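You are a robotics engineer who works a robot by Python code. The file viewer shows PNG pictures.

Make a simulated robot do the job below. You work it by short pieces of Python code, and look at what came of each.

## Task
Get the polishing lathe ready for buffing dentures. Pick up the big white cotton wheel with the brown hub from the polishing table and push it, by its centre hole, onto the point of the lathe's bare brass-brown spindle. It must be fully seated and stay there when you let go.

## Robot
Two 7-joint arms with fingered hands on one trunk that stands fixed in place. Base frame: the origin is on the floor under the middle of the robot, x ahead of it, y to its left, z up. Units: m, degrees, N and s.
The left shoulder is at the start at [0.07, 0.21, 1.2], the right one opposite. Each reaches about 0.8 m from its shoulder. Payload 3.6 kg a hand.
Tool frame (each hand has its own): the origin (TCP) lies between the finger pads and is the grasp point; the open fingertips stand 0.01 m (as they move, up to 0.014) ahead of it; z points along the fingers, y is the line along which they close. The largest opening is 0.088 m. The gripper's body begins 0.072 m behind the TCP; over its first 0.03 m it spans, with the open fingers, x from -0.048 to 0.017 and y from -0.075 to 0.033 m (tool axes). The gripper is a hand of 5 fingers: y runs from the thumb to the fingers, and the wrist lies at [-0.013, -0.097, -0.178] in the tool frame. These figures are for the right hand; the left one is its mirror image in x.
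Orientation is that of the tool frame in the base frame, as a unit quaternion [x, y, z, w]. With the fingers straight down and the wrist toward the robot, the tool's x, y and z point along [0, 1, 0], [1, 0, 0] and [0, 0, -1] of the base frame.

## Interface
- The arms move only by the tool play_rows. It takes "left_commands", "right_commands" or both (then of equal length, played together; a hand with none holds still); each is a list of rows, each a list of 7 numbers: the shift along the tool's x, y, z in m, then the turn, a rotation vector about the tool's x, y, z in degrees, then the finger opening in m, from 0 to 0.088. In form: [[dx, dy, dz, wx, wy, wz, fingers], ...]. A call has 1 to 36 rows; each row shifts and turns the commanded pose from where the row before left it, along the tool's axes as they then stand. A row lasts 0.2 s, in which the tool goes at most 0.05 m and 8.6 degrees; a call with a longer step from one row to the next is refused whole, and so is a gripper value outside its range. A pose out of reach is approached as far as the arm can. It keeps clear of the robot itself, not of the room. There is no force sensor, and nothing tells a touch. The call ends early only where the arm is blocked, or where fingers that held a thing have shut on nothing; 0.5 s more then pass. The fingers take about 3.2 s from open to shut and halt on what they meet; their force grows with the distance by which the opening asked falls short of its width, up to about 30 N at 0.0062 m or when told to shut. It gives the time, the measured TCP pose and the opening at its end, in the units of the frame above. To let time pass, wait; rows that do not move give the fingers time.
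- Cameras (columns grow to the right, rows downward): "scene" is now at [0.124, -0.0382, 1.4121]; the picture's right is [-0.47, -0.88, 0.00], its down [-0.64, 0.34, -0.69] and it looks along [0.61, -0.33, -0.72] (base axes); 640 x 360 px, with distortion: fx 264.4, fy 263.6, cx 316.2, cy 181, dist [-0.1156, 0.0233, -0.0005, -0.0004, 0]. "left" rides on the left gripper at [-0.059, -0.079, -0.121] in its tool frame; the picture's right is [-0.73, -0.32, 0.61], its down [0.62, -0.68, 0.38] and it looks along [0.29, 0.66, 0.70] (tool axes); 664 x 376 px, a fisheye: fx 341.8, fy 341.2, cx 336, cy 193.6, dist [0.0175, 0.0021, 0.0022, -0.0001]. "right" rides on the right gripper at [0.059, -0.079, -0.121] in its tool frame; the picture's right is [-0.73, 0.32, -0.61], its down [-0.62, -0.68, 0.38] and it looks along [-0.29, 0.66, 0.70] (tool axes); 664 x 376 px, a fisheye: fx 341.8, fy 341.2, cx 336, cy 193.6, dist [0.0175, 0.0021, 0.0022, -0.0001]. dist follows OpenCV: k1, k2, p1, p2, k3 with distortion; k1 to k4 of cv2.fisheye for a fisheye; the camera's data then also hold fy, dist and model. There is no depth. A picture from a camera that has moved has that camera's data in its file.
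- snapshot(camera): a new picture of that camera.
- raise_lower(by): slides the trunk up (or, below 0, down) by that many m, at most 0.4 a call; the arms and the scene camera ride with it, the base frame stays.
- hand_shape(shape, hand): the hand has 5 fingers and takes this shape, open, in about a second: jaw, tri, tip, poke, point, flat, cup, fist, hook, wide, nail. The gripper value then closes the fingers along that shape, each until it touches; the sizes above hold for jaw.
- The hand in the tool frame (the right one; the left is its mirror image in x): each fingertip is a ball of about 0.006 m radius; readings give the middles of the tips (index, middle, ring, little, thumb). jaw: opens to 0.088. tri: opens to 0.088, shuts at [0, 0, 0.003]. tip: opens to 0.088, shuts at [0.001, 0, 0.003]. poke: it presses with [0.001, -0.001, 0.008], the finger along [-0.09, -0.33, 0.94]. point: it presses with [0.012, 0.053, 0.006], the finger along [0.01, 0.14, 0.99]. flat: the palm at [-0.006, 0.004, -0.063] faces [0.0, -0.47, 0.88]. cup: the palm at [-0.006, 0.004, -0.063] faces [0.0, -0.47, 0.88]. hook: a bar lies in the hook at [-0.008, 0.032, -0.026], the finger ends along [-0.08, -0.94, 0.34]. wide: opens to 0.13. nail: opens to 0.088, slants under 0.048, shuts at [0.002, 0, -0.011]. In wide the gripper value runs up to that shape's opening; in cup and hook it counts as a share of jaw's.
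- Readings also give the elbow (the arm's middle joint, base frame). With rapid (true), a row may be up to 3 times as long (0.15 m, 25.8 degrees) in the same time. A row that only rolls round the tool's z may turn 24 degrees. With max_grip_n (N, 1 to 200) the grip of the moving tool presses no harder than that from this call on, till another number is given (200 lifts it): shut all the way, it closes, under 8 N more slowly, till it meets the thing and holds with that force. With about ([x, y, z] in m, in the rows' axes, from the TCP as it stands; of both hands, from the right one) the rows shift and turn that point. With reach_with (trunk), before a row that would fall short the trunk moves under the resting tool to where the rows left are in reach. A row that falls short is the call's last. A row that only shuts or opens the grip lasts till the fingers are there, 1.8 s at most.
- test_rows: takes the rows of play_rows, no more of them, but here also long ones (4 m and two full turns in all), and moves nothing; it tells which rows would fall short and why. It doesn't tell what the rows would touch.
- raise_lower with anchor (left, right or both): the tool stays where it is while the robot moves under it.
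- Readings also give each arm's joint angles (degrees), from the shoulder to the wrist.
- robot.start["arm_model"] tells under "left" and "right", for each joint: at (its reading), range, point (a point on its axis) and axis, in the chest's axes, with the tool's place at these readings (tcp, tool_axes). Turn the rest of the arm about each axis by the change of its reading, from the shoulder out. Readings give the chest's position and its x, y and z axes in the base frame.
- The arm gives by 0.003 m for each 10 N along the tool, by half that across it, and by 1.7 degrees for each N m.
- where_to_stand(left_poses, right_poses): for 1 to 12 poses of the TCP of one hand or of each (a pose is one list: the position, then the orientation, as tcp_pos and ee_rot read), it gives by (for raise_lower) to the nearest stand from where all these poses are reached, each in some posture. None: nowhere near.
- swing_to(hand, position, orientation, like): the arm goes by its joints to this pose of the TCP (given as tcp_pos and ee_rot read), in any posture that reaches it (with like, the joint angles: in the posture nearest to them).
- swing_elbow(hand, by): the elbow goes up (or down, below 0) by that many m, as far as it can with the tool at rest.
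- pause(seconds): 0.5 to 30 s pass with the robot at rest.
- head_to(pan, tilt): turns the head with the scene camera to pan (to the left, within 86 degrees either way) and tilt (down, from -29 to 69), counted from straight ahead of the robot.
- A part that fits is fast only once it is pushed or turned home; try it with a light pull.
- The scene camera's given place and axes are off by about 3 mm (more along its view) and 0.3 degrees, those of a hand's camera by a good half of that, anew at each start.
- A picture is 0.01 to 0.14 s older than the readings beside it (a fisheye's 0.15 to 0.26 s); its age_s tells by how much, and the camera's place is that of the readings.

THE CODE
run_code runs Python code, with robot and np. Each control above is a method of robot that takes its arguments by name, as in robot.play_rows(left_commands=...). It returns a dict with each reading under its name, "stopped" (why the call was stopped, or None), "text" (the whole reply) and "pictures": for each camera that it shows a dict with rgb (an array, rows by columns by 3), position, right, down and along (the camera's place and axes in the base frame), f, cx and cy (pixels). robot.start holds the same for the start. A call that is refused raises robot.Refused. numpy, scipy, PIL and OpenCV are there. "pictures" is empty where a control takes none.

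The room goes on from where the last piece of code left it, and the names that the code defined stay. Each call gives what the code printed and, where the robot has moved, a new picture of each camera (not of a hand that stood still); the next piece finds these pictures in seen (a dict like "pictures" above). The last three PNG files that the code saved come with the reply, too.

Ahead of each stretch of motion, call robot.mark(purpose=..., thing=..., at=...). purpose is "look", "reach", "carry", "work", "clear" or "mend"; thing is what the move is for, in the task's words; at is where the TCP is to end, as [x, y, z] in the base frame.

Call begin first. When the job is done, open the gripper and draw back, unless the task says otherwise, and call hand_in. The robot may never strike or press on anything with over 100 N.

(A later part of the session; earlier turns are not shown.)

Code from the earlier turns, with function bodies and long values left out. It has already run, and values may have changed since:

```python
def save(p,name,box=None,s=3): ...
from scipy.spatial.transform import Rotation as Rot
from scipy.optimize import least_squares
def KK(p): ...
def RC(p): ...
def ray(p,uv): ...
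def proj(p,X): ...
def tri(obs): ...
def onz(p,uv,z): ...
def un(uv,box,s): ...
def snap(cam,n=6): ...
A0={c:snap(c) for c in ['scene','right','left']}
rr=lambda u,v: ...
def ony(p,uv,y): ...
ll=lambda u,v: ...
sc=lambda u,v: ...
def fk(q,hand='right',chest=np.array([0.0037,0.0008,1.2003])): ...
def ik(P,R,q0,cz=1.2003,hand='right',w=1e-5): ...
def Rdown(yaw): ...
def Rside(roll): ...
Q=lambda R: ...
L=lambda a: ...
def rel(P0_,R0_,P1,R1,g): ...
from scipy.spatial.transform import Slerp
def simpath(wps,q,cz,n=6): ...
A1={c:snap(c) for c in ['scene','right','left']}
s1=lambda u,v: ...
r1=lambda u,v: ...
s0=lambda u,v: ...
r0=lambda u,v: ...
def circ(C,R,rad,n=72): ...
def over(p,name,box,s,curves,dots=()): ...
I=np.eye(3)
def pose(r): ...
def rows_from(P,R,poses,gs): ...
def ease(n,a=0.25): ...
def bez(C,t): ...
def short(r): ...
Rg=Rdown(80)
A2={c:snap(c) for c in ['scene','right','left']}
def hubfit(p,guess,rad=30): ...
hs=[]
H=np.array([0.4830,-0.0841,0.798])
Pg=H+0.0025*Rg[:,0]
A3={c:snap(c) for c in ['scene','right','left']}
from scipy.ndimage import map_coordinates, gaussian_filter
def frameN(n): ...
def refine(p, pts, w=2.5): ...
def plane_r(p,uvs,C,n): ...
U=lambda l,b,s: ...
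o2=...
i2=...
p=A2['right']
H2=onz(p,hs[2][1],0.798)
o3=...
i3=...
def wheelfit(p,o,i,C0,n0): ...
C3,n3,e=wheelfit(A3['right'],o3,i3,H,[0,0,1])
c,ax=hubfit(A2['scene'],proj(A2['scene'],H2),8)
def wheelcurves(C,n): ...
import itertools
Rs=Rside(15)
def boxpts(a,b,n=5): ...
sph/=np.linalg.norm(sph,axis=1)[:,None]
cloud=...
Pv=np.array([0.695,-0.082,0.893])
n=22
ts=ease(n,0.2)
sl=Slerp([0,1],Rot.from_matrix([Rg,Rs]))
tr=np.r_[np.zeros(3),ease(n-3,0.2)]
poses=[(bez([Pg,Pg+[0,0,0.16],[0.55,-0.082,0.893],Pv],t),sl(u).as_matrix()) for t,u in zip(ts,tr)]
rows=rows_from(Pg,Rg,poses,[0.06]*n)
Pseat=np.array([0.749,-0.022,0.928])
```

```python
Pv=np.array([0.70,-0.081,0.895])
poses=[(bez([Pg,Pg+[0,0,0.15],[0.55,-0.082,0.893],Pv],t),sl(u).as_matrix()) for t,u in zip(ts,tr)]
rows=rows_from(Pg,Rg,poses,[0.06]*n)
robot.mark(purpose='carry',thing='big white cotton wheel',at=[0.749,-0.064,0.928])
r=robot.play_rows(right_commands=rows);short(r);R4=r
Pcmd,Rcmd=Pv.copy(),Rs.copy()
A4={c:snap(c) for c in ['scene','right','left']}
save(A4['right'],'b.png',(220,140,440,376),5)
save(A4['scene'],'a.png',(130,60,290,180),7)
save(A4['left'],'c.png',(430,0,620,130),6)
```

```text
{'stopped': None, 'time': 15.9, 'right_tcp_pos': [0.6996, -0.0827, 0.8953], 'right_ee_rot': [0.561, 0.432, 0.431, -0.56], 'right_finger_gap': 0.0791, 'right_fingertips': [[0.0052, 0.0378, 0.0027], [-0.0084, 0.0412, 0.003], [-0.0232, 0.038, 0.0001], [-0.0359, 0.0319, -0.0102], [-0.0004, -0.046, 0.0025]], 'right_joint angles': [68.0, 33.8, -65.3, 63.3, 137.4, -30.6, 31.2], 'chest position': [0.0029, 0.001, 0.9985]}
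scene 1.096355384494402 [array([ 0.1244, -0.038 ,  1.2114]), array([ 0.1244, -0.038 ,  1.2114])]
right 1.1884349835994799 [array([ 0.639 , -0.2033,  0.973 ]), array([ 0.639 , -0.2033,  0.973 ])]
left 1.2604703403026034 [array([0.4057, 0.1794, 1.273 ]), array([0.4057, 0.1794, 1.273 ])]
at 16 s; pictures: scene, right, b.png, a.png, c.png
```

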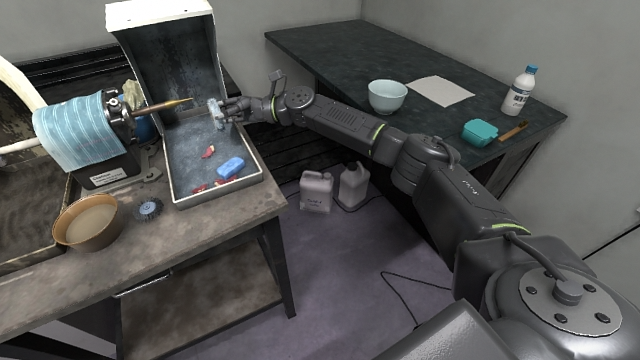

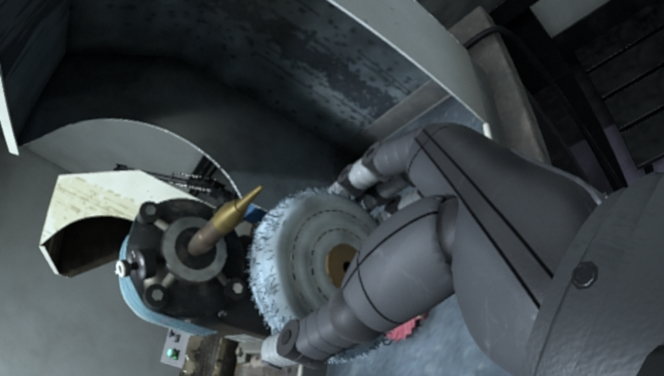

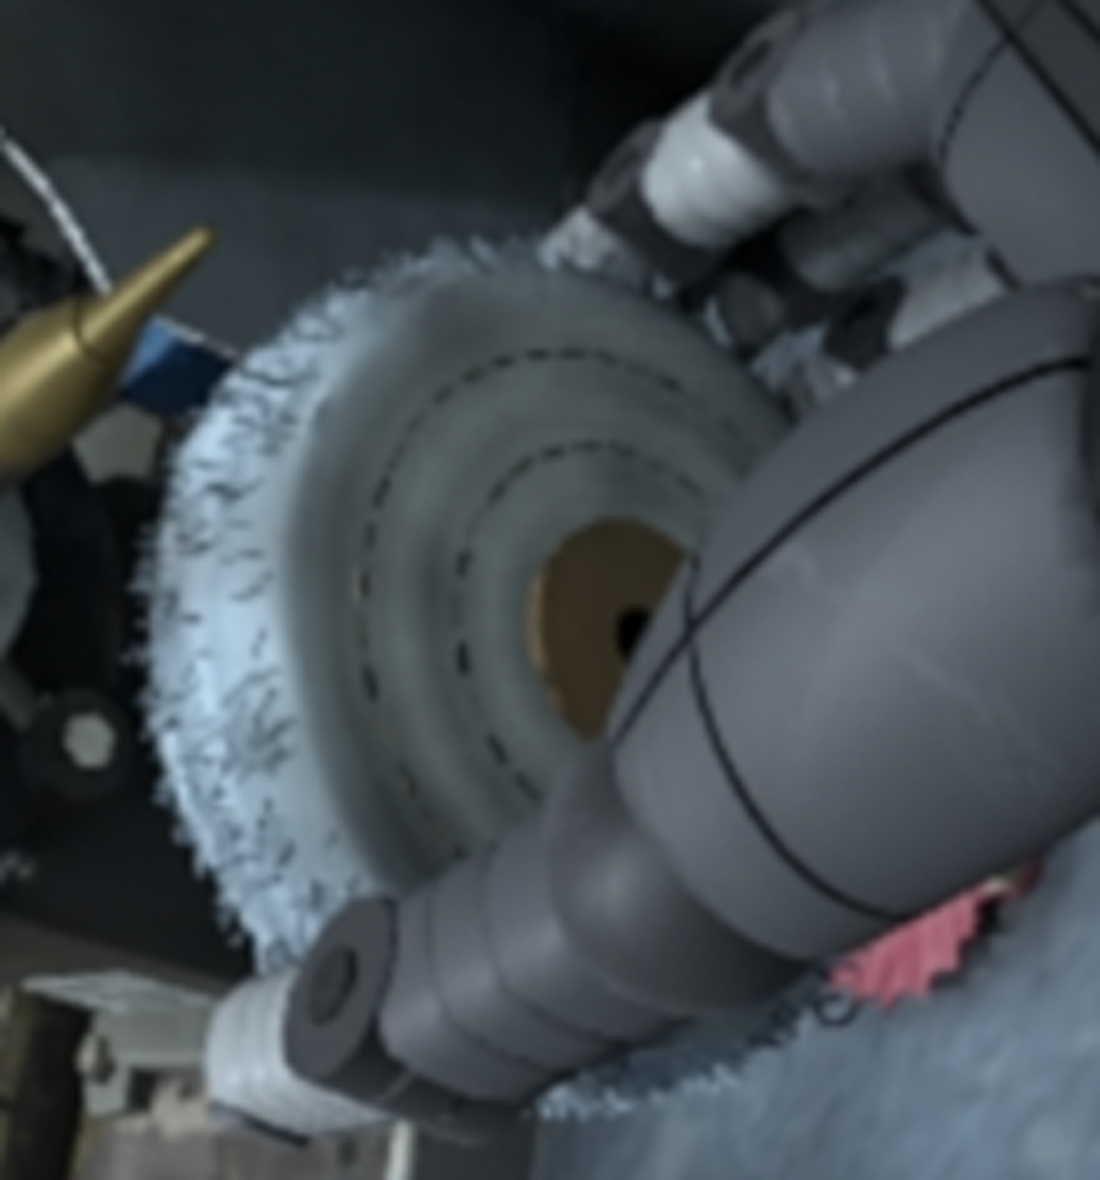

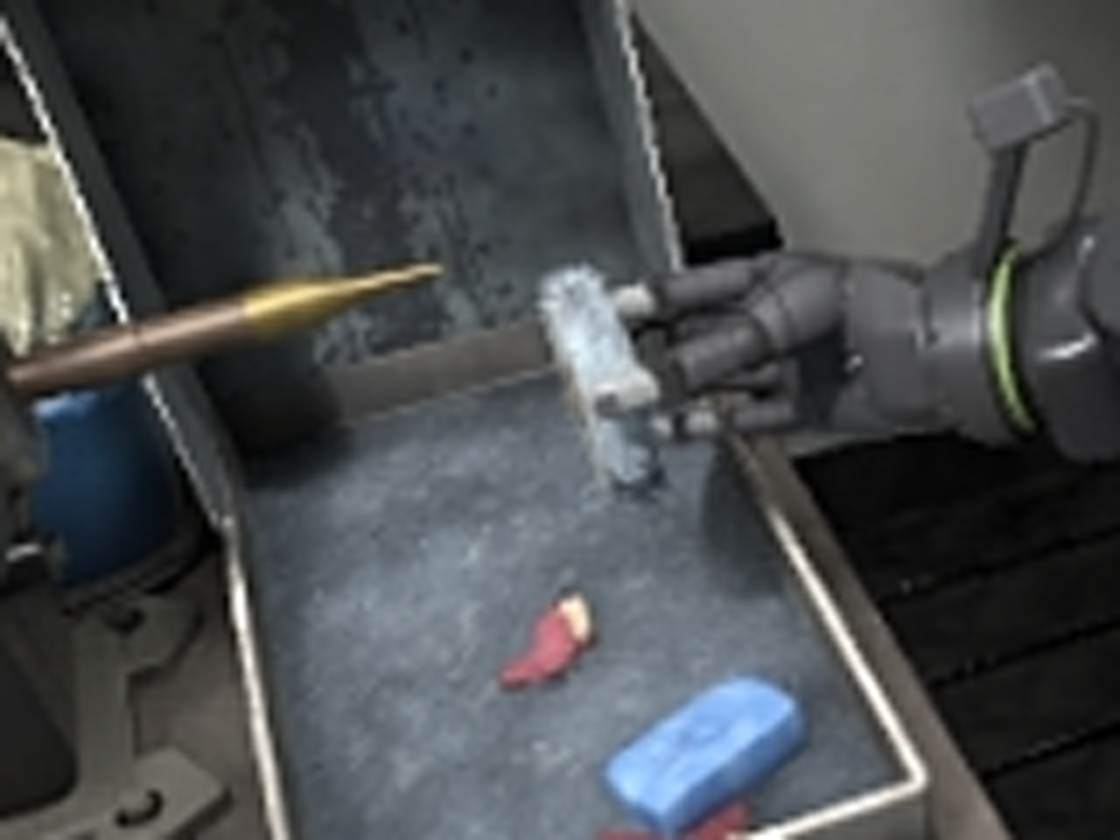

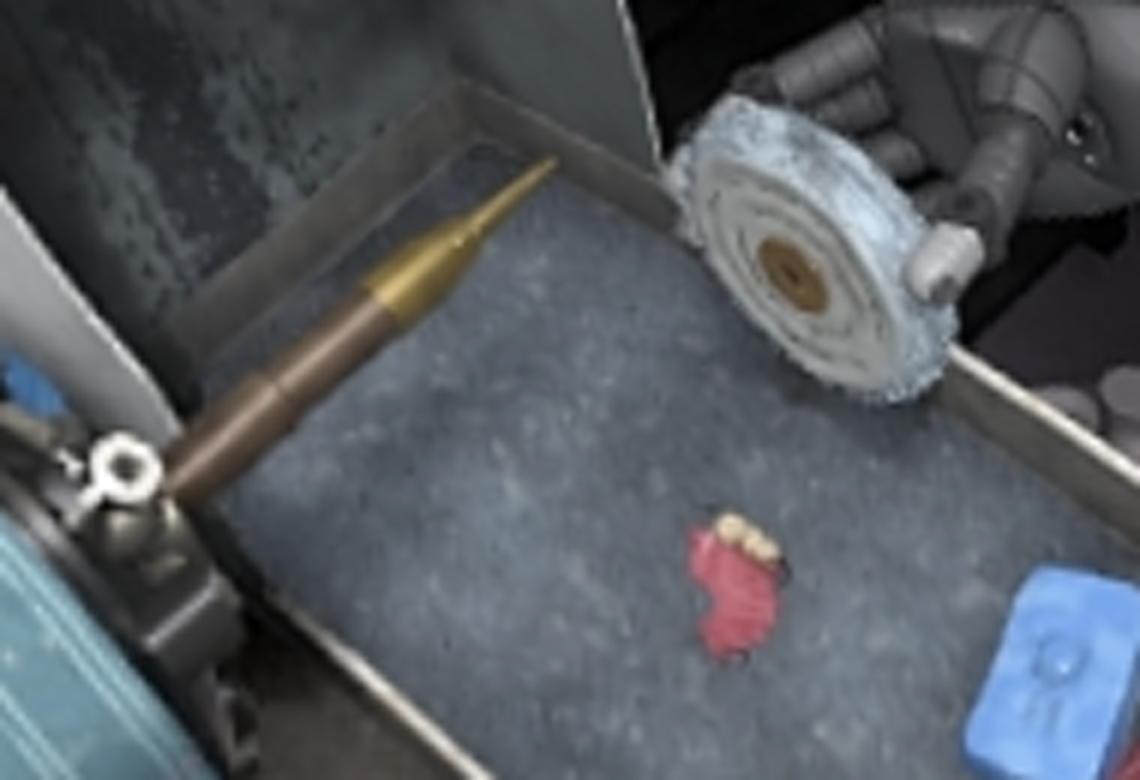

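```python
save(A4['right'],'a.png',(150,170,280,295),8)
save(A0['right'],'b.png',(120,0,210,80),12)
save(A4['left'],'c.png',(450,10,580,95),9)
```

```text
at 16 s; pictures: a.png, b.png, c.png
```

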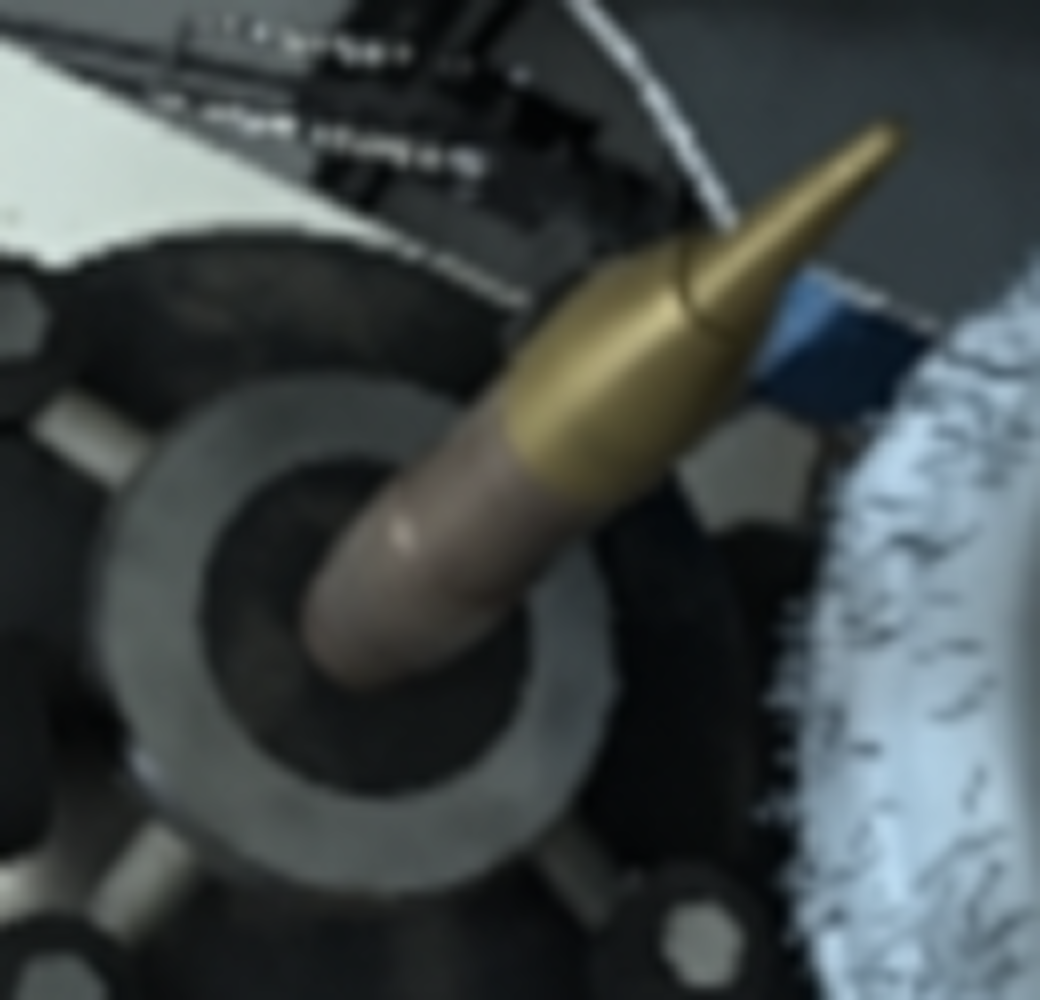

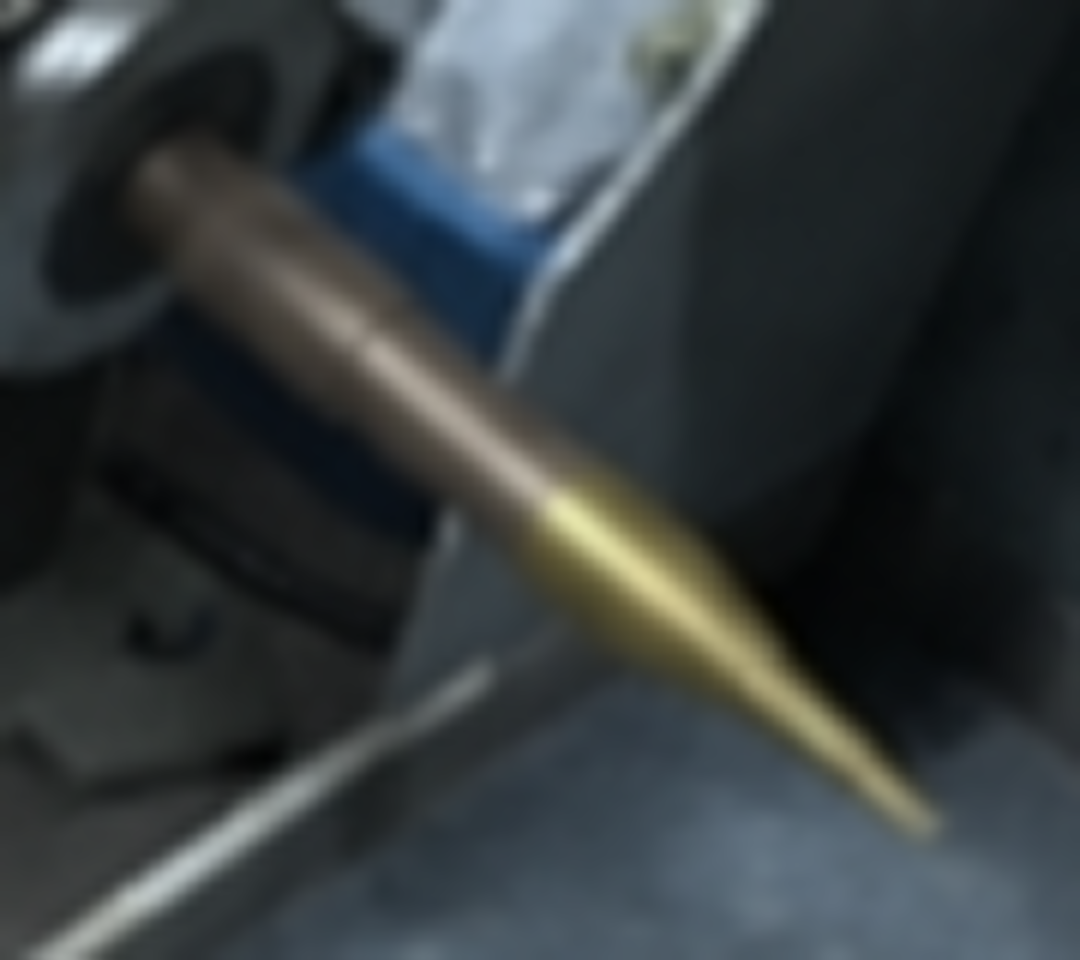

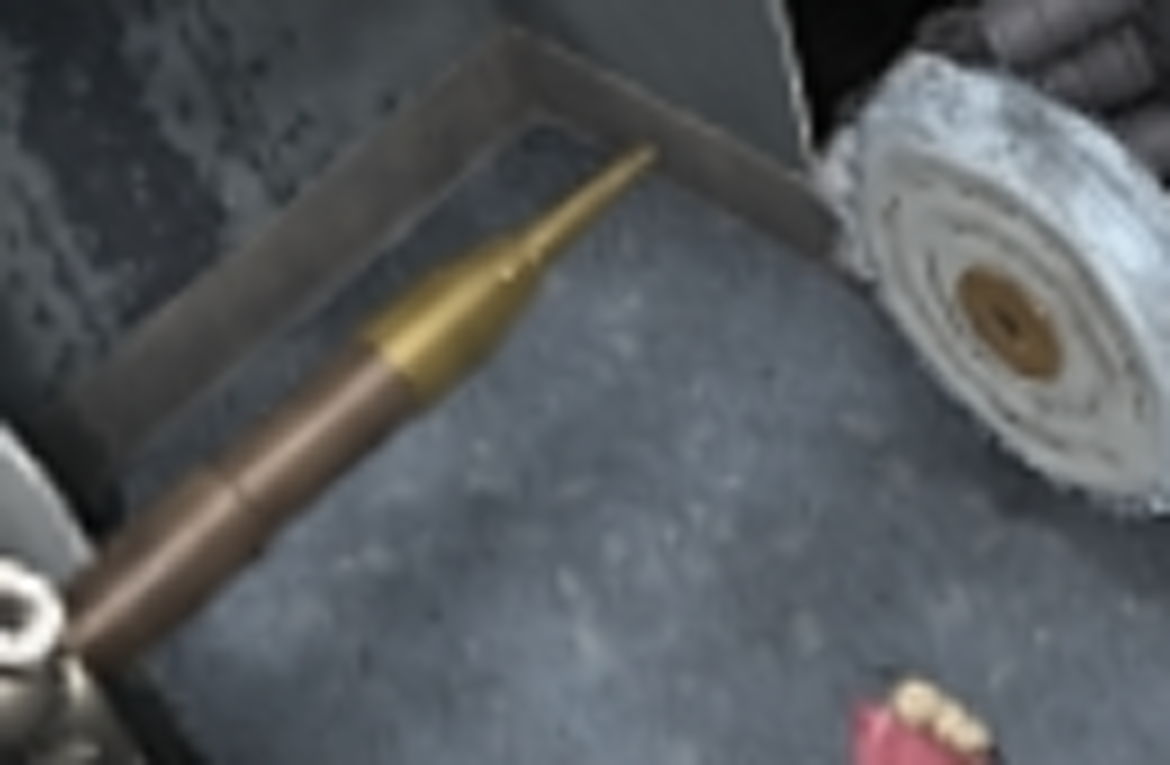

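```python
o4=refine(A4['right'],U([(455,848),(408,775),(372,685),(363,600),(372,520),(402,448),(452,388),(540,354),(610,360),(675,385),(730,424)],(220,140),5))
i4=refine(A4['right'],U([(533,795),(497,745),(464,660),(460,575),(478,518),(522,466),(595,445),(660,467),(700,494)],(220,140),5))
C4,n4,e=wheelfit(A4['right'],o4,i4,Pv+Rs@[-.0074,-.0028,-.0086],[0,-1,0]);print(C4,n4,e,'tool',Rs.T@(C4-Pv),Rs.T@n4)
print('cam frame',RC(A4['right']).T@(C4-A4['right']['position']),RC(A4['right']).T@n4,RC(A3['right']).T@(C3-A3['right']['position']),RC(A3['right']).T@n3)
views={'s0':A0['scene'],'s1':A1['scene'],'s4':A4['scene'],'r0':A0['right'],'r1':A1['right'],'r2':A2['right'],'r4':A4['right'],'l0':A0['left'],'l4':A4['left']}
a_s0=lambda u,v:('s0',un((u,v),(80,60),4));a_r0=lambda u,v:('r0',un((u,v),(0,0),3));a_l0=lambda u,v:('l0',un((u,v),(380,0),4))
b_r4=lambda u,v:('r4',un((u,v),(150,170),8));b_r0=lambda u,v:('r0',un((u,v),(120,0),12));b_l4=lambda u,v:('l4',un((u,v),(450,10),9))
b_s1=lambda u,v:('s1',un((u,v),(120,80),12));b_s0=lambda u,v:('s0',un((u,v),(135,65),7))
OB={'tip':[b_r4(893,133),b_r0(931,829),b_l4(654,150),b_s1(884,226),b_s0(562,683),('s4',un((444,269),(130,60),7)),('l0',un((741,216),(430,0),8))],
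'root':[b_r4(366,628),b_r0(160,170)],
'hub':[(k,h[1]) for k,h in zip(['r0','r1','r2','s0','s1'],hs)],
'brush':[a_s0(406,777),a_r0(102,343),a_l0(605,847)],
'tray nl':[a_s0(499,769),a_r0(130,440),a_l0(788,783)],
'tray nr':[a_s0(770,658),a_r0(416,700),a_l0(1129,447),('r1',un((882,197),(20,135),6)),('s4',un((922,780),(130,60),7))],
'bolt':[a_s0(401,655),a_r0(261,247),a_l0(464,642)]}
LN=[b_r4(728,286),b_r0(562,519),b_r0(652,588),b_l4(533,252),b_l4(392,371),b_l4(233,508),b_s1(555,305),b_s1(365,360),b_s0(406,730)]
vk=list(views);pk=list(OB)
X0=np.array([tri([(views[k],uv) for k,uv in OB[n_]])[0] for n_ in pk]);print(dict(zip(pk,X0)))
print('right only',tri([(views[k],uv) for k,uv in OB['tip'][:2]]))
def adj(p,d):
    q=dict(p);R=RC(p);q['position']=p['position']+R@d[:3];R=R@Rot.from_rotvec(d[3:]).as_matrix();q['right'],q['down'],q['along']=R.T;return q
sg={'s':np.r_[.003,.003,.005,[np.radians(.3)]*3],'r':np.r_[.0018,.0018,.0025,[np.radians(.18)]*3],'l':np.r_[.0018,.0018,.0025,[np.radians(.18)]*3]}
sv=np.r_[[.0004]*3,[np.radians(.06)]*3]
def unpack(x):
    m={c:x[6*i:6*i+6]*sg[c] for i,c in enumerate('srl')}
    V={k:adj(views[k],m[k[0]]+x[18+6*i:24+6*i]*sv) for i,k in enumerate(vk)}
    X=X0+x[18+6*len(vk):-1].reshape(-1,3)*.001
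    return m,V,X,0.019+x[-1]*0.002
cC=RC(A4['right']).T@(C4-A4['right']['position']);cN=RC(A4['right']).T@n4
def res(x):
    m,V,X,th=unpack(x);out=[x[:18+6*len(vk)],x[-1:]]
    for i,n_ in enumerate(pk):
        for k,uv in OB[n_]: out.append((proj(V[k],X[i])-uv)/(0.3 if n_ in('tip','hub','brush') else 0.6))
    for k,uv in LN:
        o,d=ray(V[k],uv);nn=np.cross(X[0]-o,X[1]-o);out.append([d@nn/np.linalg.norm(nn)*V[k]['f']/0.4])
    Cf=V['r4']['position']+RC(V['r4'])@(cC-th*cN)
    out.append((proj(V['l4'],Cf)-b_l4(1010,321)[1])/0.4)
    return np.concatenate(out)
s=least_squares(res,np.zeros(18+6*len(vk)+3*len(pk)+1));m,V,X,th=unpack(s.x)
print('chi2',2*s.cost,len(s.fun)-len(s.x),'max',abs(s.fun).max(),'last',s.fun[-2:]);print({k:np.r_[v[:3]*1000,np.degrees(v[3:])].round(2) for k,v in m.items()},th)
print(dict(zip(pk,X)));ax=X[1]-X[0];ax/=np.linalg.norm(ax);print('axis',ax)
def off(x):
    m,V,X,th=unpack(x);return X[0]-(V['r4']['position']+RC(V['r4'])@(cC-th*cN))
J=np.array([(off(s.x+1e-3*e_)-off(s.x))/1e-3 for e_ in np.eye(len(s.x))]).T
print('tip - front hole',off(s.x),np.sqrt(np.diag(J@np.linalg.inv(s.jac.T@s.jac)@J.T)),'wheel n',RC(V['r4'])@cN)
def along(p,uv,T,ax):
    o,d=ray(p,uv);return np.linalg.lstsq(np.c_[ax,-d],o-T,rcond=None)[0][0]
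print('shoulder',along(V['r4'],b_r4(728,286)[1],X[0],ax),along(V['l4'],b_l4(533,252)[1],X[0],ax))
```

```text
[ 0.6957 -0.0905  0.8892] [ 0.0065 -1.     -0.0051] 0.0001176145469102285 tool [-0.0067 -0.0026 -0.0095] [-0.0032  0.0076 -1.    ]
cam frame [0.0046 0.0327 0.1479] [ 0.6109 -0.3865 -0.691 ] [0.0047 0.0319 0.1471] [ 0.6141 -0.3961 -0.6827]
{'tip': array([ 0.7445, -0.0455,  0.9197]), 'root': array([0.7431, 0.0916, 0.9221]), 'hub': array([ 0.4834, -0.0836,  0.7963]), 'brush': array([0.5799, 0.121 , 0.7937]), 'tray nl': array([0.549 , 0.0599, 0.8079]), 'tray nr': array([ 0.548 , -0.1289,  0.8087]), 'bolt': array([0.6841, 0.1089, 0.7927])}
right only (array([ 0.7437, -0.0451,  0.9217]), [array([0.4, 2. ]), array([ 0.7, -0.4])])
chi2 19.42045675980485 46 max 1.02156379766706 last [0.6216 1.0216]
{'s': array([ 1.22, -0.74, -3.13,  0.3 ,  0.02, -0.23]), 'r': array([ 1.11,  0.21,  0.41, -0.04,  0.04,  0.16]), 'l': array([ 0.55,  1.33, -1.44, -0.04,  0.08,  0.11])} 0.017722363141631784
{'tip': array([ 0.7442, -0.0465,  0.9212]), 'root': array([0.744 , 0.0904, 0.9217]), 'hub': array([ 0.4834, -0.0855,  0.8002]), 'brush': array([0.58  , 0.1199, 0.794 ]), 'tray nl': array([0.549 , 0.0586, 0.8093]), 'tray nr': array([ 0.5473, -0.13  ,  0.8115]), 'bolt': array([0.6846, 0.1079, 0.7927])}
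axis [-0.0011  1.      0.0032]
tip - front hole [0.0485 0.0266 0.0332] [0.0008 0.0008 0.0004] wheel n [ 0.0055 -1.     -0.0059]
shoulder 0.030076589945223466 0.02911938313501764
at 16 s; pictures: none, as the robot has not moved
```

```python
OFF=off(s.x);MNT=m;TIP=X[0].copy();TH=th;V4=V
Pa=Pcmd+OFF-[0,0.007,0]
robot.mark(purpose='carry',thing='big white cotton wheel',at=L(Pa))
poses=[(bez([Pcmd,Pa-[0,0.016,0],Pa],t),Rs) for t in ease(7,0.3)]
r=robot.play_rows(right_commands=rows_from(Pcmd,Rs,poses,[0.06]*7));short(r);R5=r
Pcmd=Pa.copy();print(Pcmd)
A5={c:snap(c) for c in ['scene','right','left']}
def wheel_now(A):
    p=adj(A['right'],MNT['r']);return p['position']+RC(p)@cC,RC(p)@cN
C5,n5=wheel_now(A5);print('tip-hole',TIP-(C5-TH*n5),n5)
over(adj(A5['right'],MNT['r']),'b.png',(180,140,420,376),5,wheelcurves(C5,n5),[TIP])
save(A5['scene'],'a.png',(160,65,240,135),14)
save(A5['left'],'c.png',(485,0,565,65),14)
```

```text
{'stopped': None, 'time': 17.6, 'right_tcp_pos': [0.749, -0.0607, 0.9293], 'right_ee_rot': [0.56, 0.432, 0.431, -0.56], 'right_finger_gap': 0.0788, 'right_fingertips': [[0.0052, 0.0378, 0.0027], [-0.0093, 0.0402, 0.0029], [-0.0232, 0.038, 0.0001], [-0.0363, 0.0312, -0.0098], [-0.0003, -0.0471, 0.0023]], 'right_joint angles': [75.8, 20.3, -62.9, 39.9, 136.8, -40.0, 27.7], 'chest position': [0.0031, 0.0012, 0.9985]}
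[ 0.7485 -0.0614  0.9282]
scene 1.0939335932442837 [array([ 0.1246, -0.0377,  1.2113]), array([ 0.1246, -0.0377,  1.2113])]
right 1.2428432134748675 [array([ 0.688 , -0.1832,  1.0077]), array([ 0.688 , -0.1832,  1.0077])]
left 1.1157821514095458 [array([0.4057, 0.1797, 1.273 ]), array([0.4057, 0.1797, 1.273 ])]
tip-hole [-0.0005  0.0066 -0.0014] [ 0.0068 -1.     -0.0042]
at 18 s; pictures: scene, right, b.png, a.png, c.png
```

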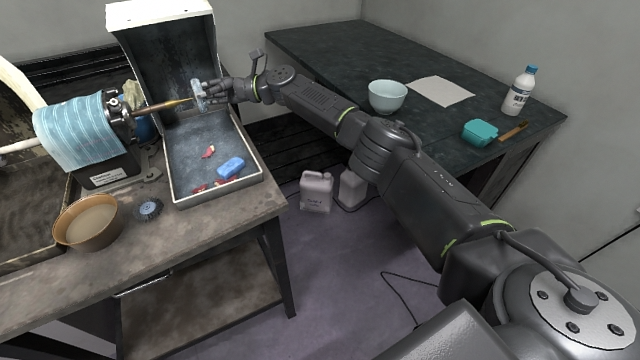

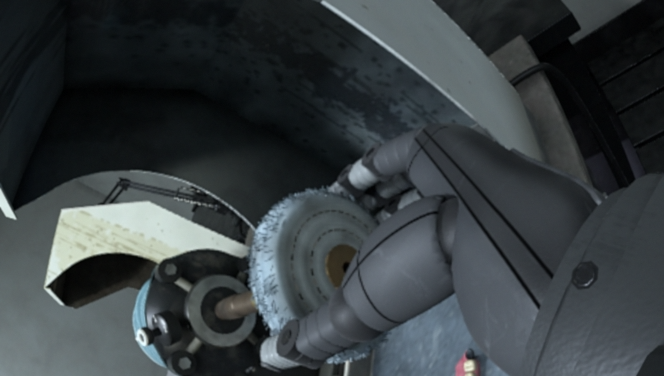

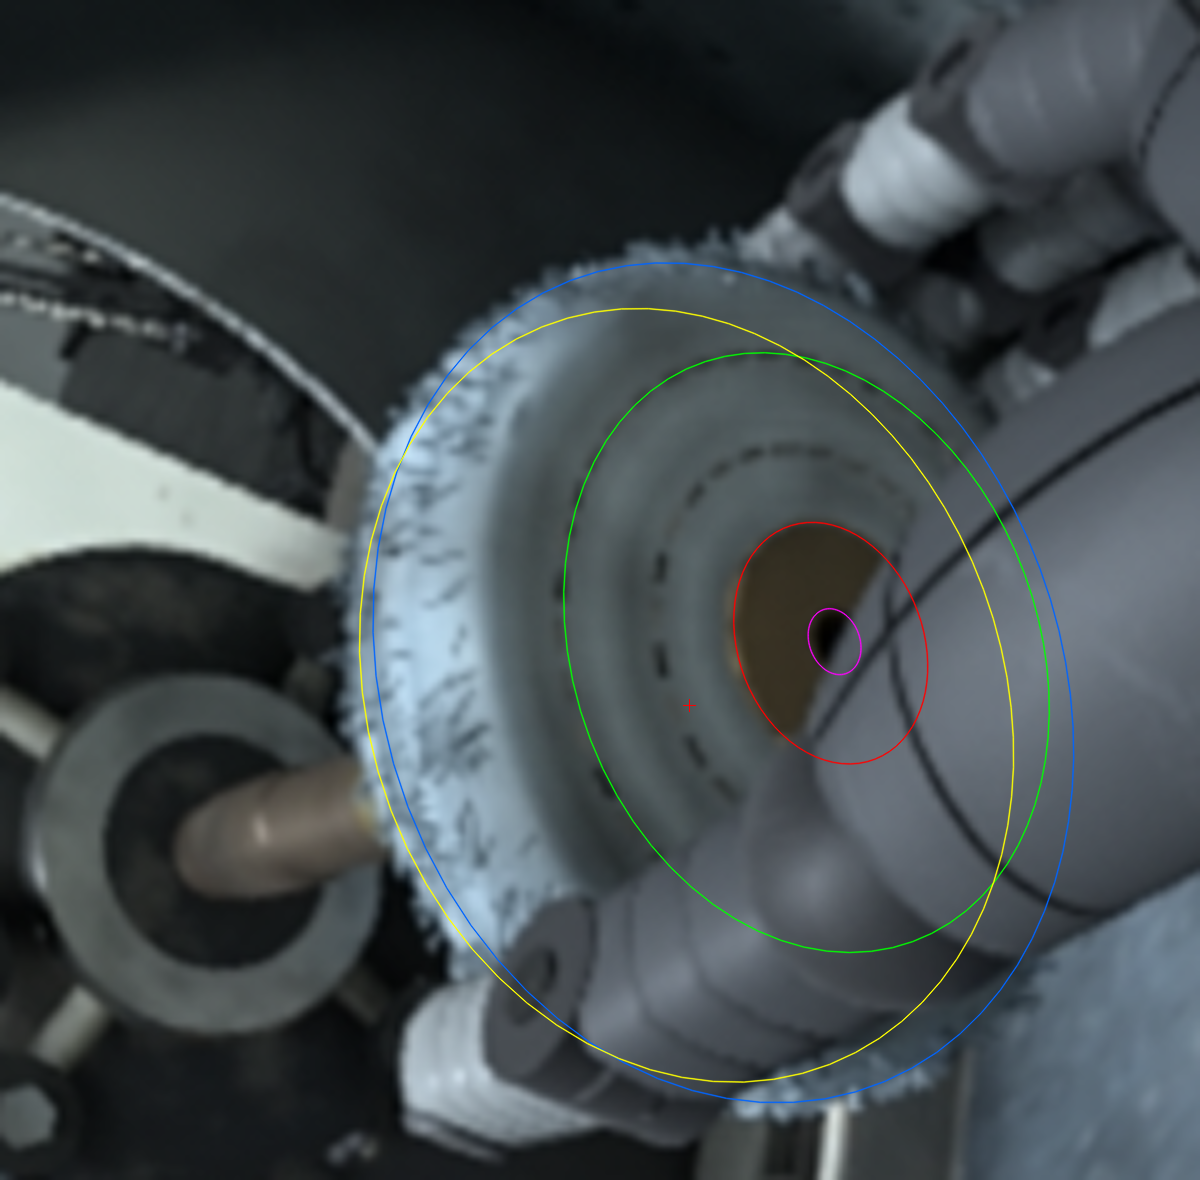

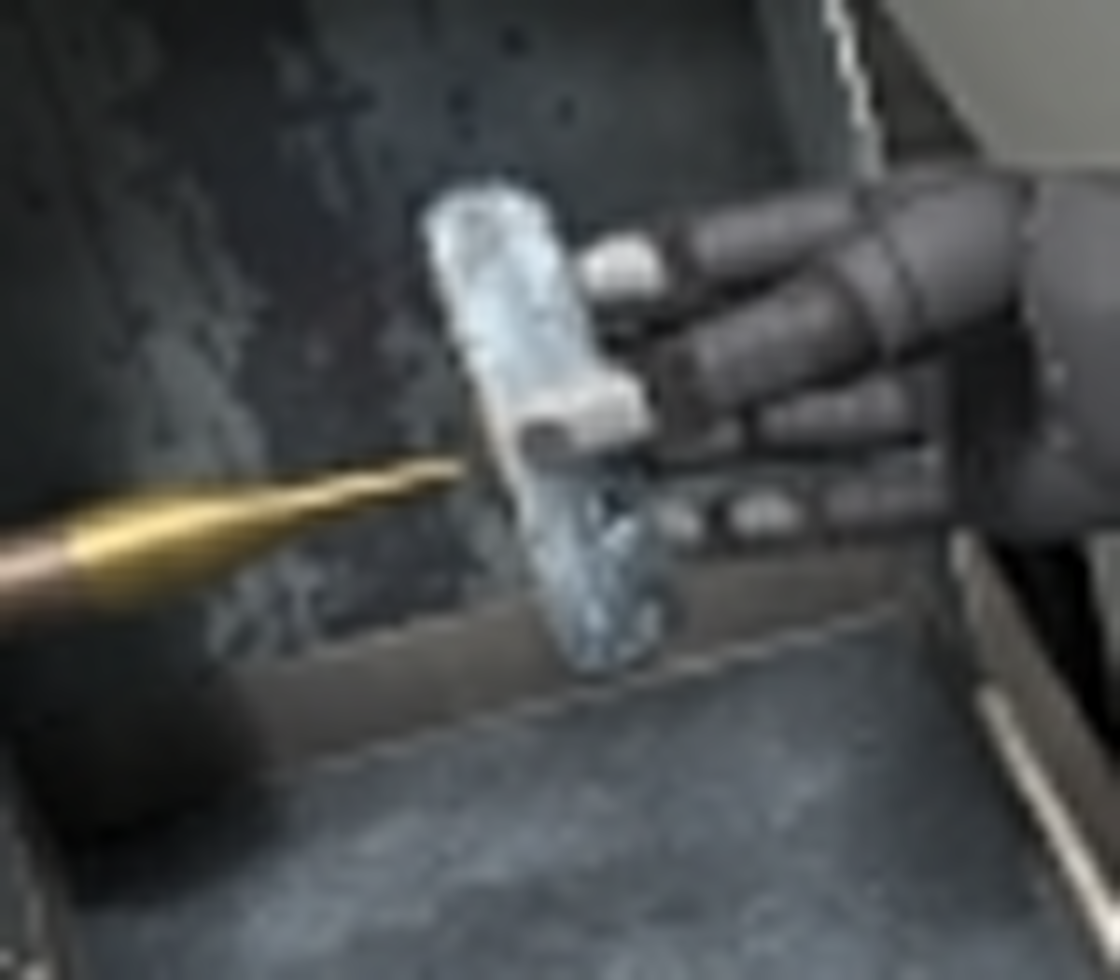

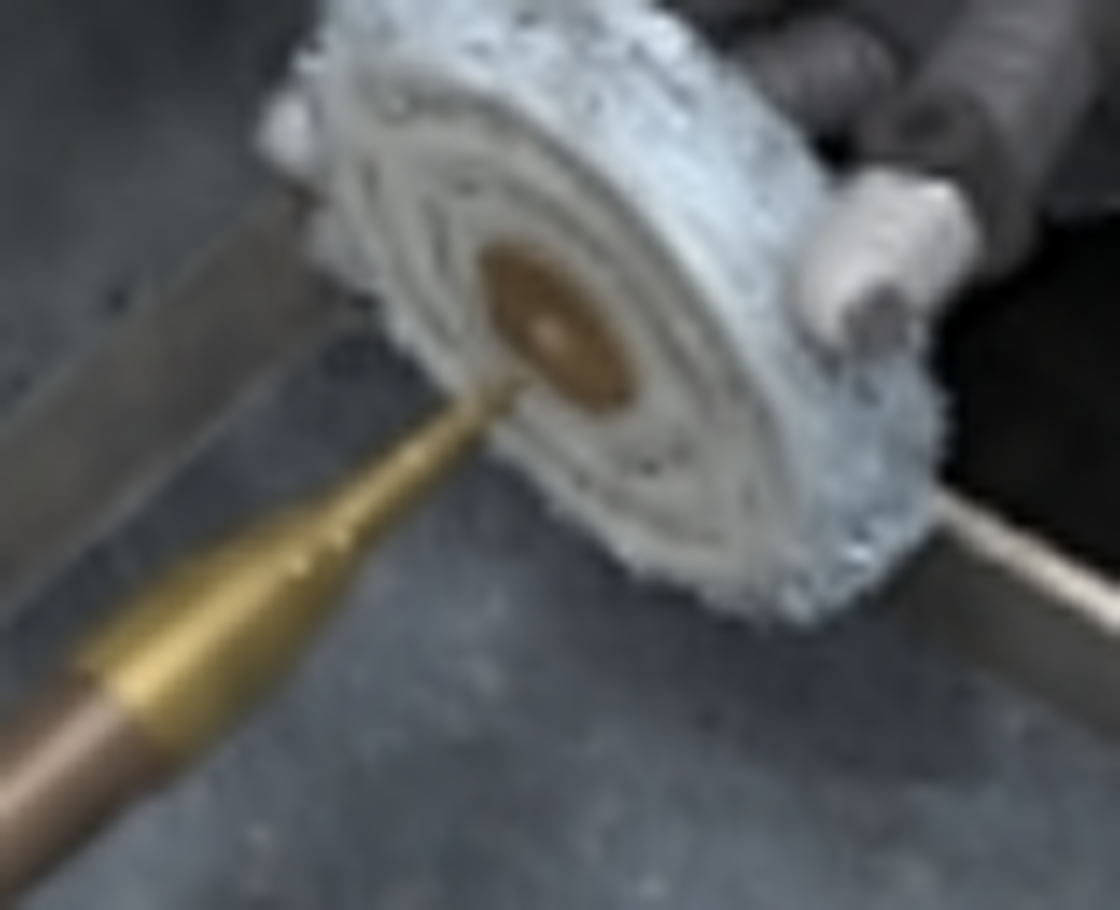

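```python
pr=adj(A5['right'],MNT['r']);pl=adj(A5['left'],MNT['l'])
print('root',proj(pr,X[1]),un((213,853),(180,140),5), 'in r4',proj(adj(A4['right'],MNT['r']),X[1]),OB['root'][0])
print('left: hub',proj(pl,C5-TH*n5),un((556,327),(485,0),14),'tip',proj(pl,TIP),OB['tip'][2])
def refit(A,C0,n0):
    p=adj(A['right'],MNT['r']);Rt=Rs
    C,n=C0,n0
    for it in range(2):
        a=np.cross(Rt[:,1],-n);a/=np.linalg.norm(a);b=np.cross(-n,a)
        ang=np.radians(np.linspace(-62,118,14))
        ring=lambda rad:proj(p,C-.0004*n+rad*(np.outer(np.cos(ang),a)+np.outer(np.sin(ang),b)))
        C,n,e=wheelfit(p,refine(p,ring(.0274),3),refine(p,ring(.0183),3),C,n)
    print('cam frame',RC(p).T@(C-p['position']),'tool shift',Rs.T@(C-C0),'n',n,'rms',e)
    return C,n
C5b,n5b=refit(A5,C5,n5);print('tip-hole',TIP-(C5b-TH*n5b))
```

```text
root [223.1255 309.6449] (222.2, 310.2) in r4 [195.2331 247.8463] ('r4', (195.3125, 248.0625))
left: hub [525.1551  23.1106] (524.25, 22.892857142857142) tip [522.6509  26.4713] ('l4', (522.2222222222222, 26.22222222222222))
cam frame [0.0046 0.0327 0.1461] tool shift [ 0.0005 -0.0012 -0.0013] n [ 0.0148 -0.9999 -0.0027] rms 0.00011775648469964726
tip-hole [ 0.0007  0.0079 -0.0022]
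at 18 s; pictures: none, as the robot has not moved
```

```python
base=Pcmd+[-0.0002,0,-0.0016]
robot.mark(purpose='work',thing='big white cotton wheel onto the bare spindle',at=L(base+[0,0.037,0]))
poses=[(base+[0,d,0],Rs) for d in (0.002,0.005,0.0085,0.012,0.016,0.020,0.023)]
r=robot.play_rows(right_commands=rows_from(Pcmd,Rs,poses,[0.06]*len(poses)));short(r);R6=r
Pcmd=poses[-1][0].copy();print(Pcmd)
def look():
    A={c:snap(c) for c in ['scene','right','left']}
    C,n=wheel_now(A);print('tip-hole if no slip',TIP-(C-TH*n),n)
    Cb,nb=refit(A,C,n);print('tip-hole fit',TIP-(Cb-TH*nb))
    over(adj(A['right'],MNT['r']),'b.png',(180,140,420,376),5,wheelcurves(C,n),[TIP])
    save(A['scene'],'a.png',(160,65,240,135),14)
    save(A['left'],'c.png',(485,0,565,65),14)
    return A
A6=look()
```

```text
{'stopped': None, 'time': 20.5, 'right_tcp_pos': [0.7475, -0.0378, 0.9278], 'right_ee_rot': [0.56, 0.432, 0.431, -0.56], 'right_finger_gap': 0.0796, 'right_fingertips': [[0.0052, 0.0378, 0.0027], [-0.0092, 0.0401, 0.0036], [-0.0232, 0.038, 0.0001], [-0.0353, 0.0311, -0.0099], [-0.0004, -0.0456, 0.0024]], 'right_joint angles': [75.5, 18.4, -63.2, 40.8, 135.3, -37.4, 29.1], 'chest position': [0.0031, 0.0014, 0.9985]}
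[ 0.7483 -0.0384  0.9266]
scene 1.0951257333883266 [array([ 0.1246, -0.0375,  1.2113]), array([ 0.1246, -0.0375,  1.2113])]
right 2.3588283619209163 [array([ 0.6879, -0.1591,  1.0044]), array([ 0.6879, -0.1591,  1.0044])]
left 1.1024845266460401 [array([0.4058, 0.1799, 1.2729]), array([0.4058, 0.1799, 1.2729])]
tip-hole if no slip [-0.0008 -0.0171  0.0022] [ 0.003  -1.     -0.0023]
cam frame [0.0047 0.0329 0.1465] tool shift [ 0.0001 -0.001  -0.0009] n [ 0.0107 -0.9999 -0.0061] rms 0.00011878414771508926
tip-hole fit [ 0.0003 -0.0162  0.0017]
at 20 s; pictures: scene, right, b.png, a.png, c.png
```

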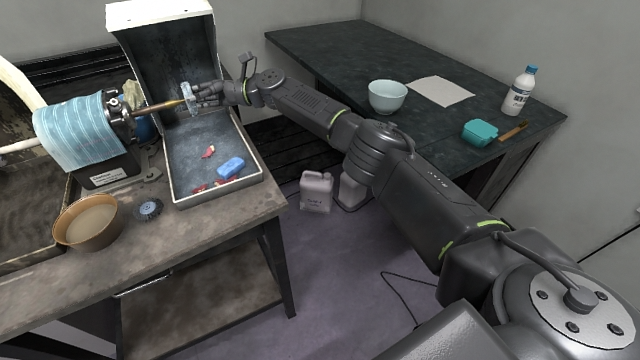

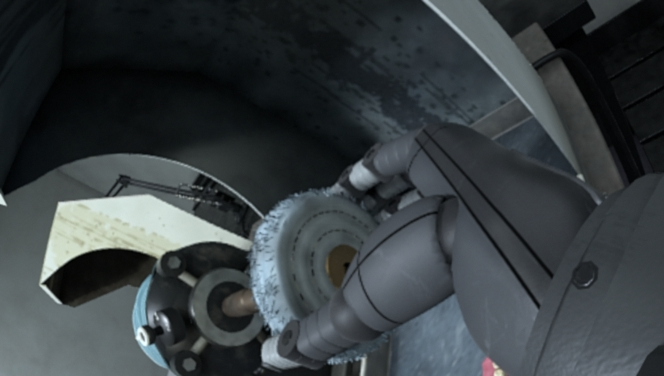

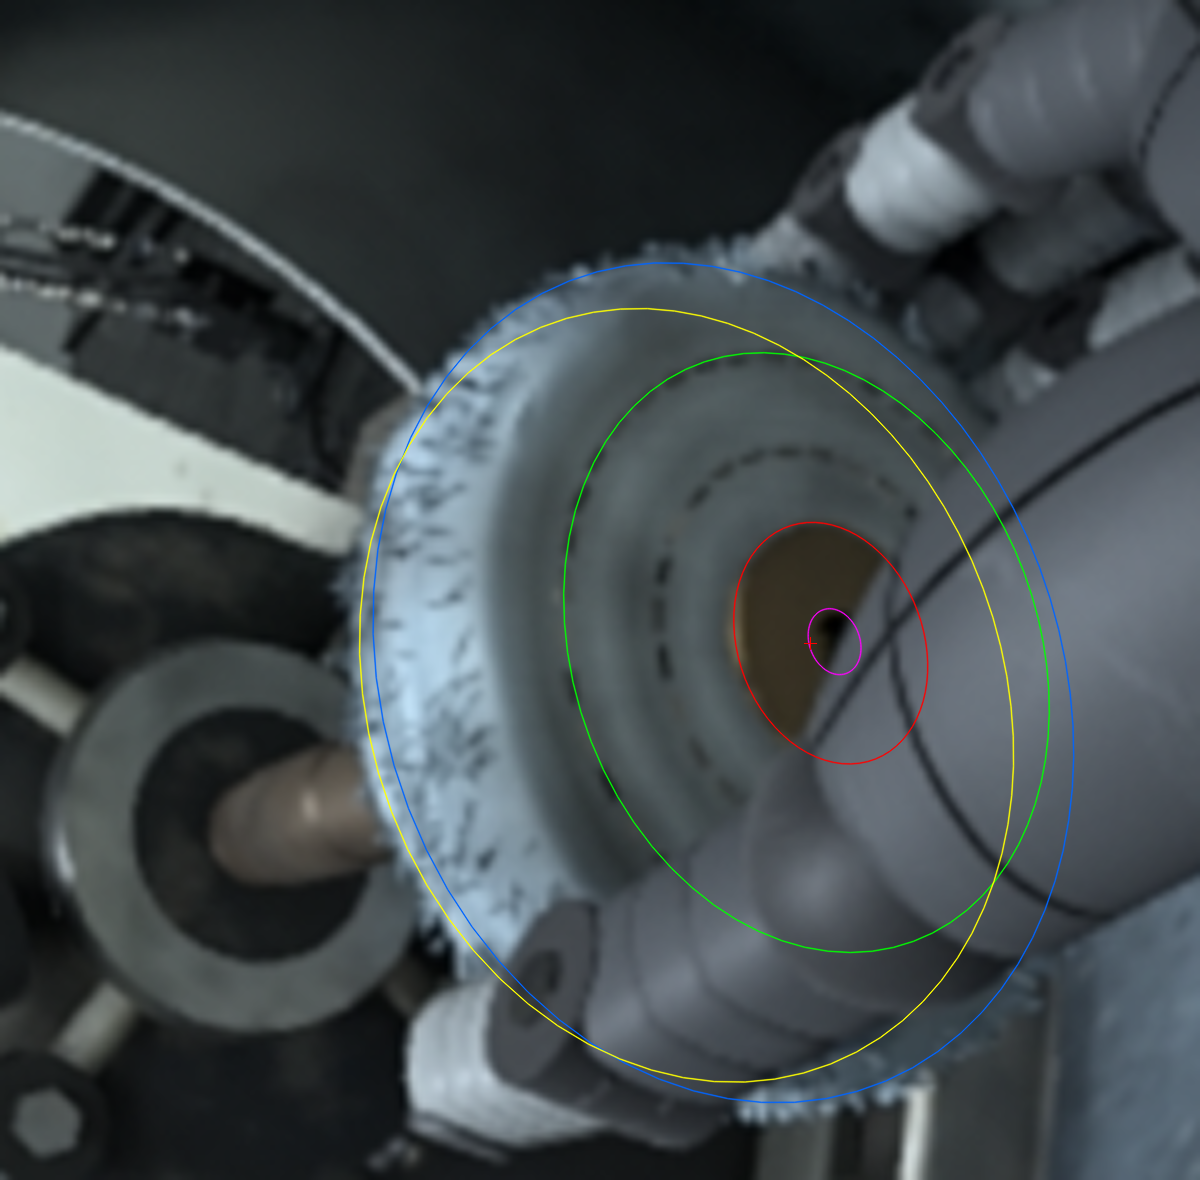

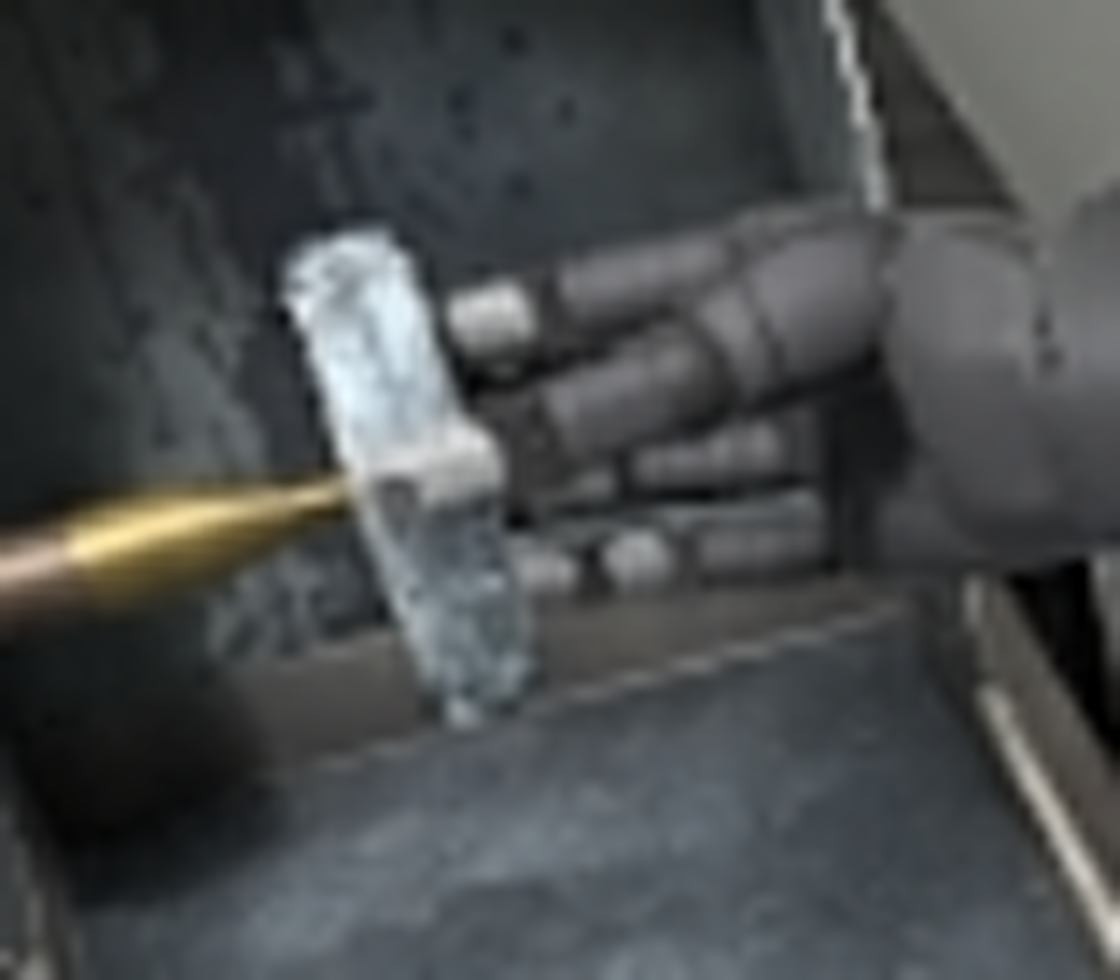

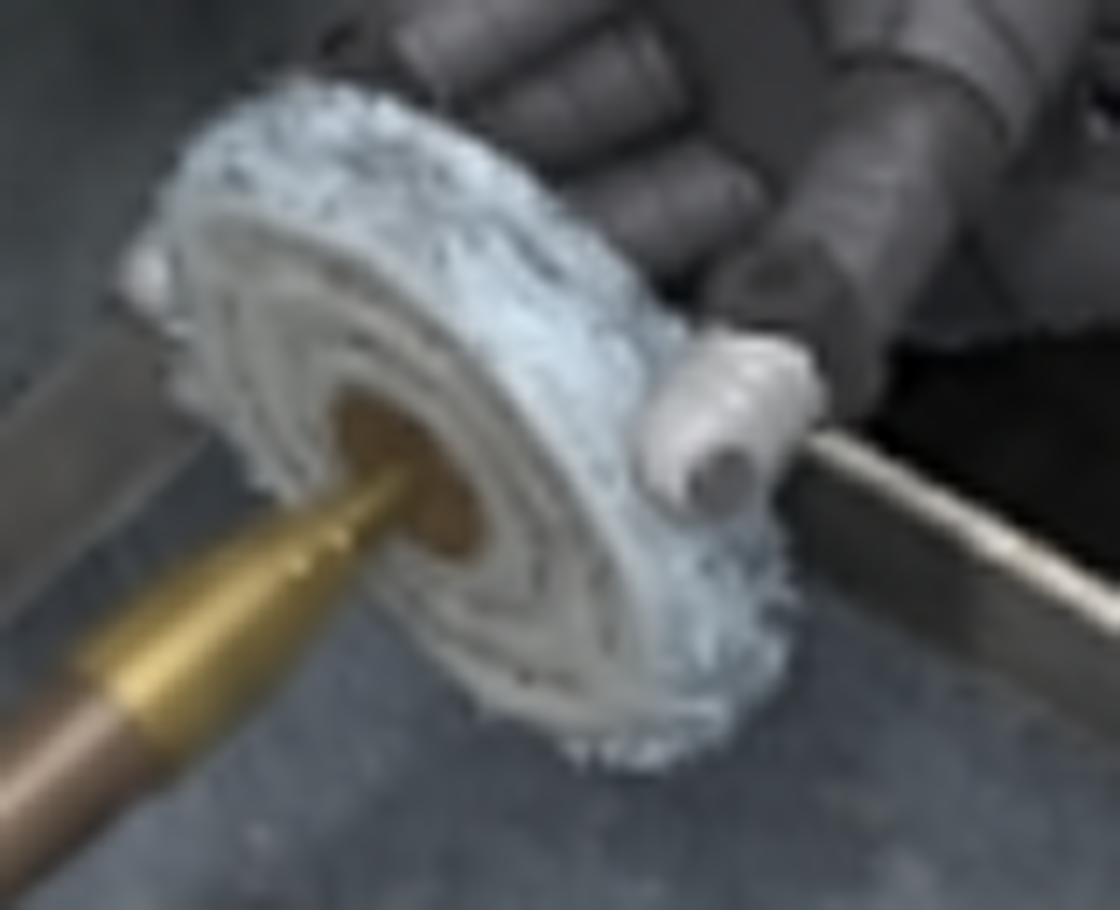

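```python
base=Pcmd+[0,0,0.0007]
robot.mark(purpose='work',thing='big white cotton wheel onto the bare spindle',at=L(base+[0,0.014,0]))
poses=[(base+[0,d,0],Rs) for d in (0.003,0.006,0.0085,0.011,0.013,0.014)]
r=robot.play_rows(right_commands=rows_from(Pcmd,Rs,poses,[0.06]*len(poses)));short(r);R7=r
Pcmd=poses[-1][0].copy();print(Pcmd)
A7=look()
```

```text
{'stopped': None, 'time': 21.8, 'right_tcp_pos': [0.7497, -0.0267, 0.9274], 'right_ee_rot': [0.561, 0.431, 0.433, -0.559], 'right_finger_gap': 0.0792, 'right_fingertips': [[0.0052, 0.0378, 0.0027], [-0.0092, 0.0401, 0.0036], [-0.0232, 0.038, 0.0001], [-0.0365, 0.0323, -0.0098], [-0.0004, -0.0456, 0.0024]], 'right_joint angles': [75.6, 17.3, -63.5, 40.7, 134.5, -36.2, 29.8], 'chest position': [0.0033, 0.0006, 0.9985]}
[ 0.7483 -0.0244  0.9273]
scene 1.0982831544334044 [array([ 0.1248, -0.0385,  1.2113]), array([ 0.1248, -0.0385,  1.2113])]
right 3.7151577465164554 [array([ 0.6875, -0.1489,  1.0041]), array([ 0.6875, -0.1489,  1.0041])]
left 4.696108341190136 [array([0.4056, 0.1793, 1.2715]), array([0.4056, 0.1793, 1.2715])]
tip-hole if no slip [-0.0008 -0.0273  0.0022] [ 0.0003 -1.     -0.0035]
cam frame [0.0046 0.0328 0.1473] tool shift [ 0.0001 -0.0005 -0.0003] n [-0.0005 -1.     -0.0059] rms 0.0001180825490448033
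tip-hole fit [-0.0004 -0.027   0.002 ]
at 22 s; pictures: scene, right, b.png, a.png, c.png
```

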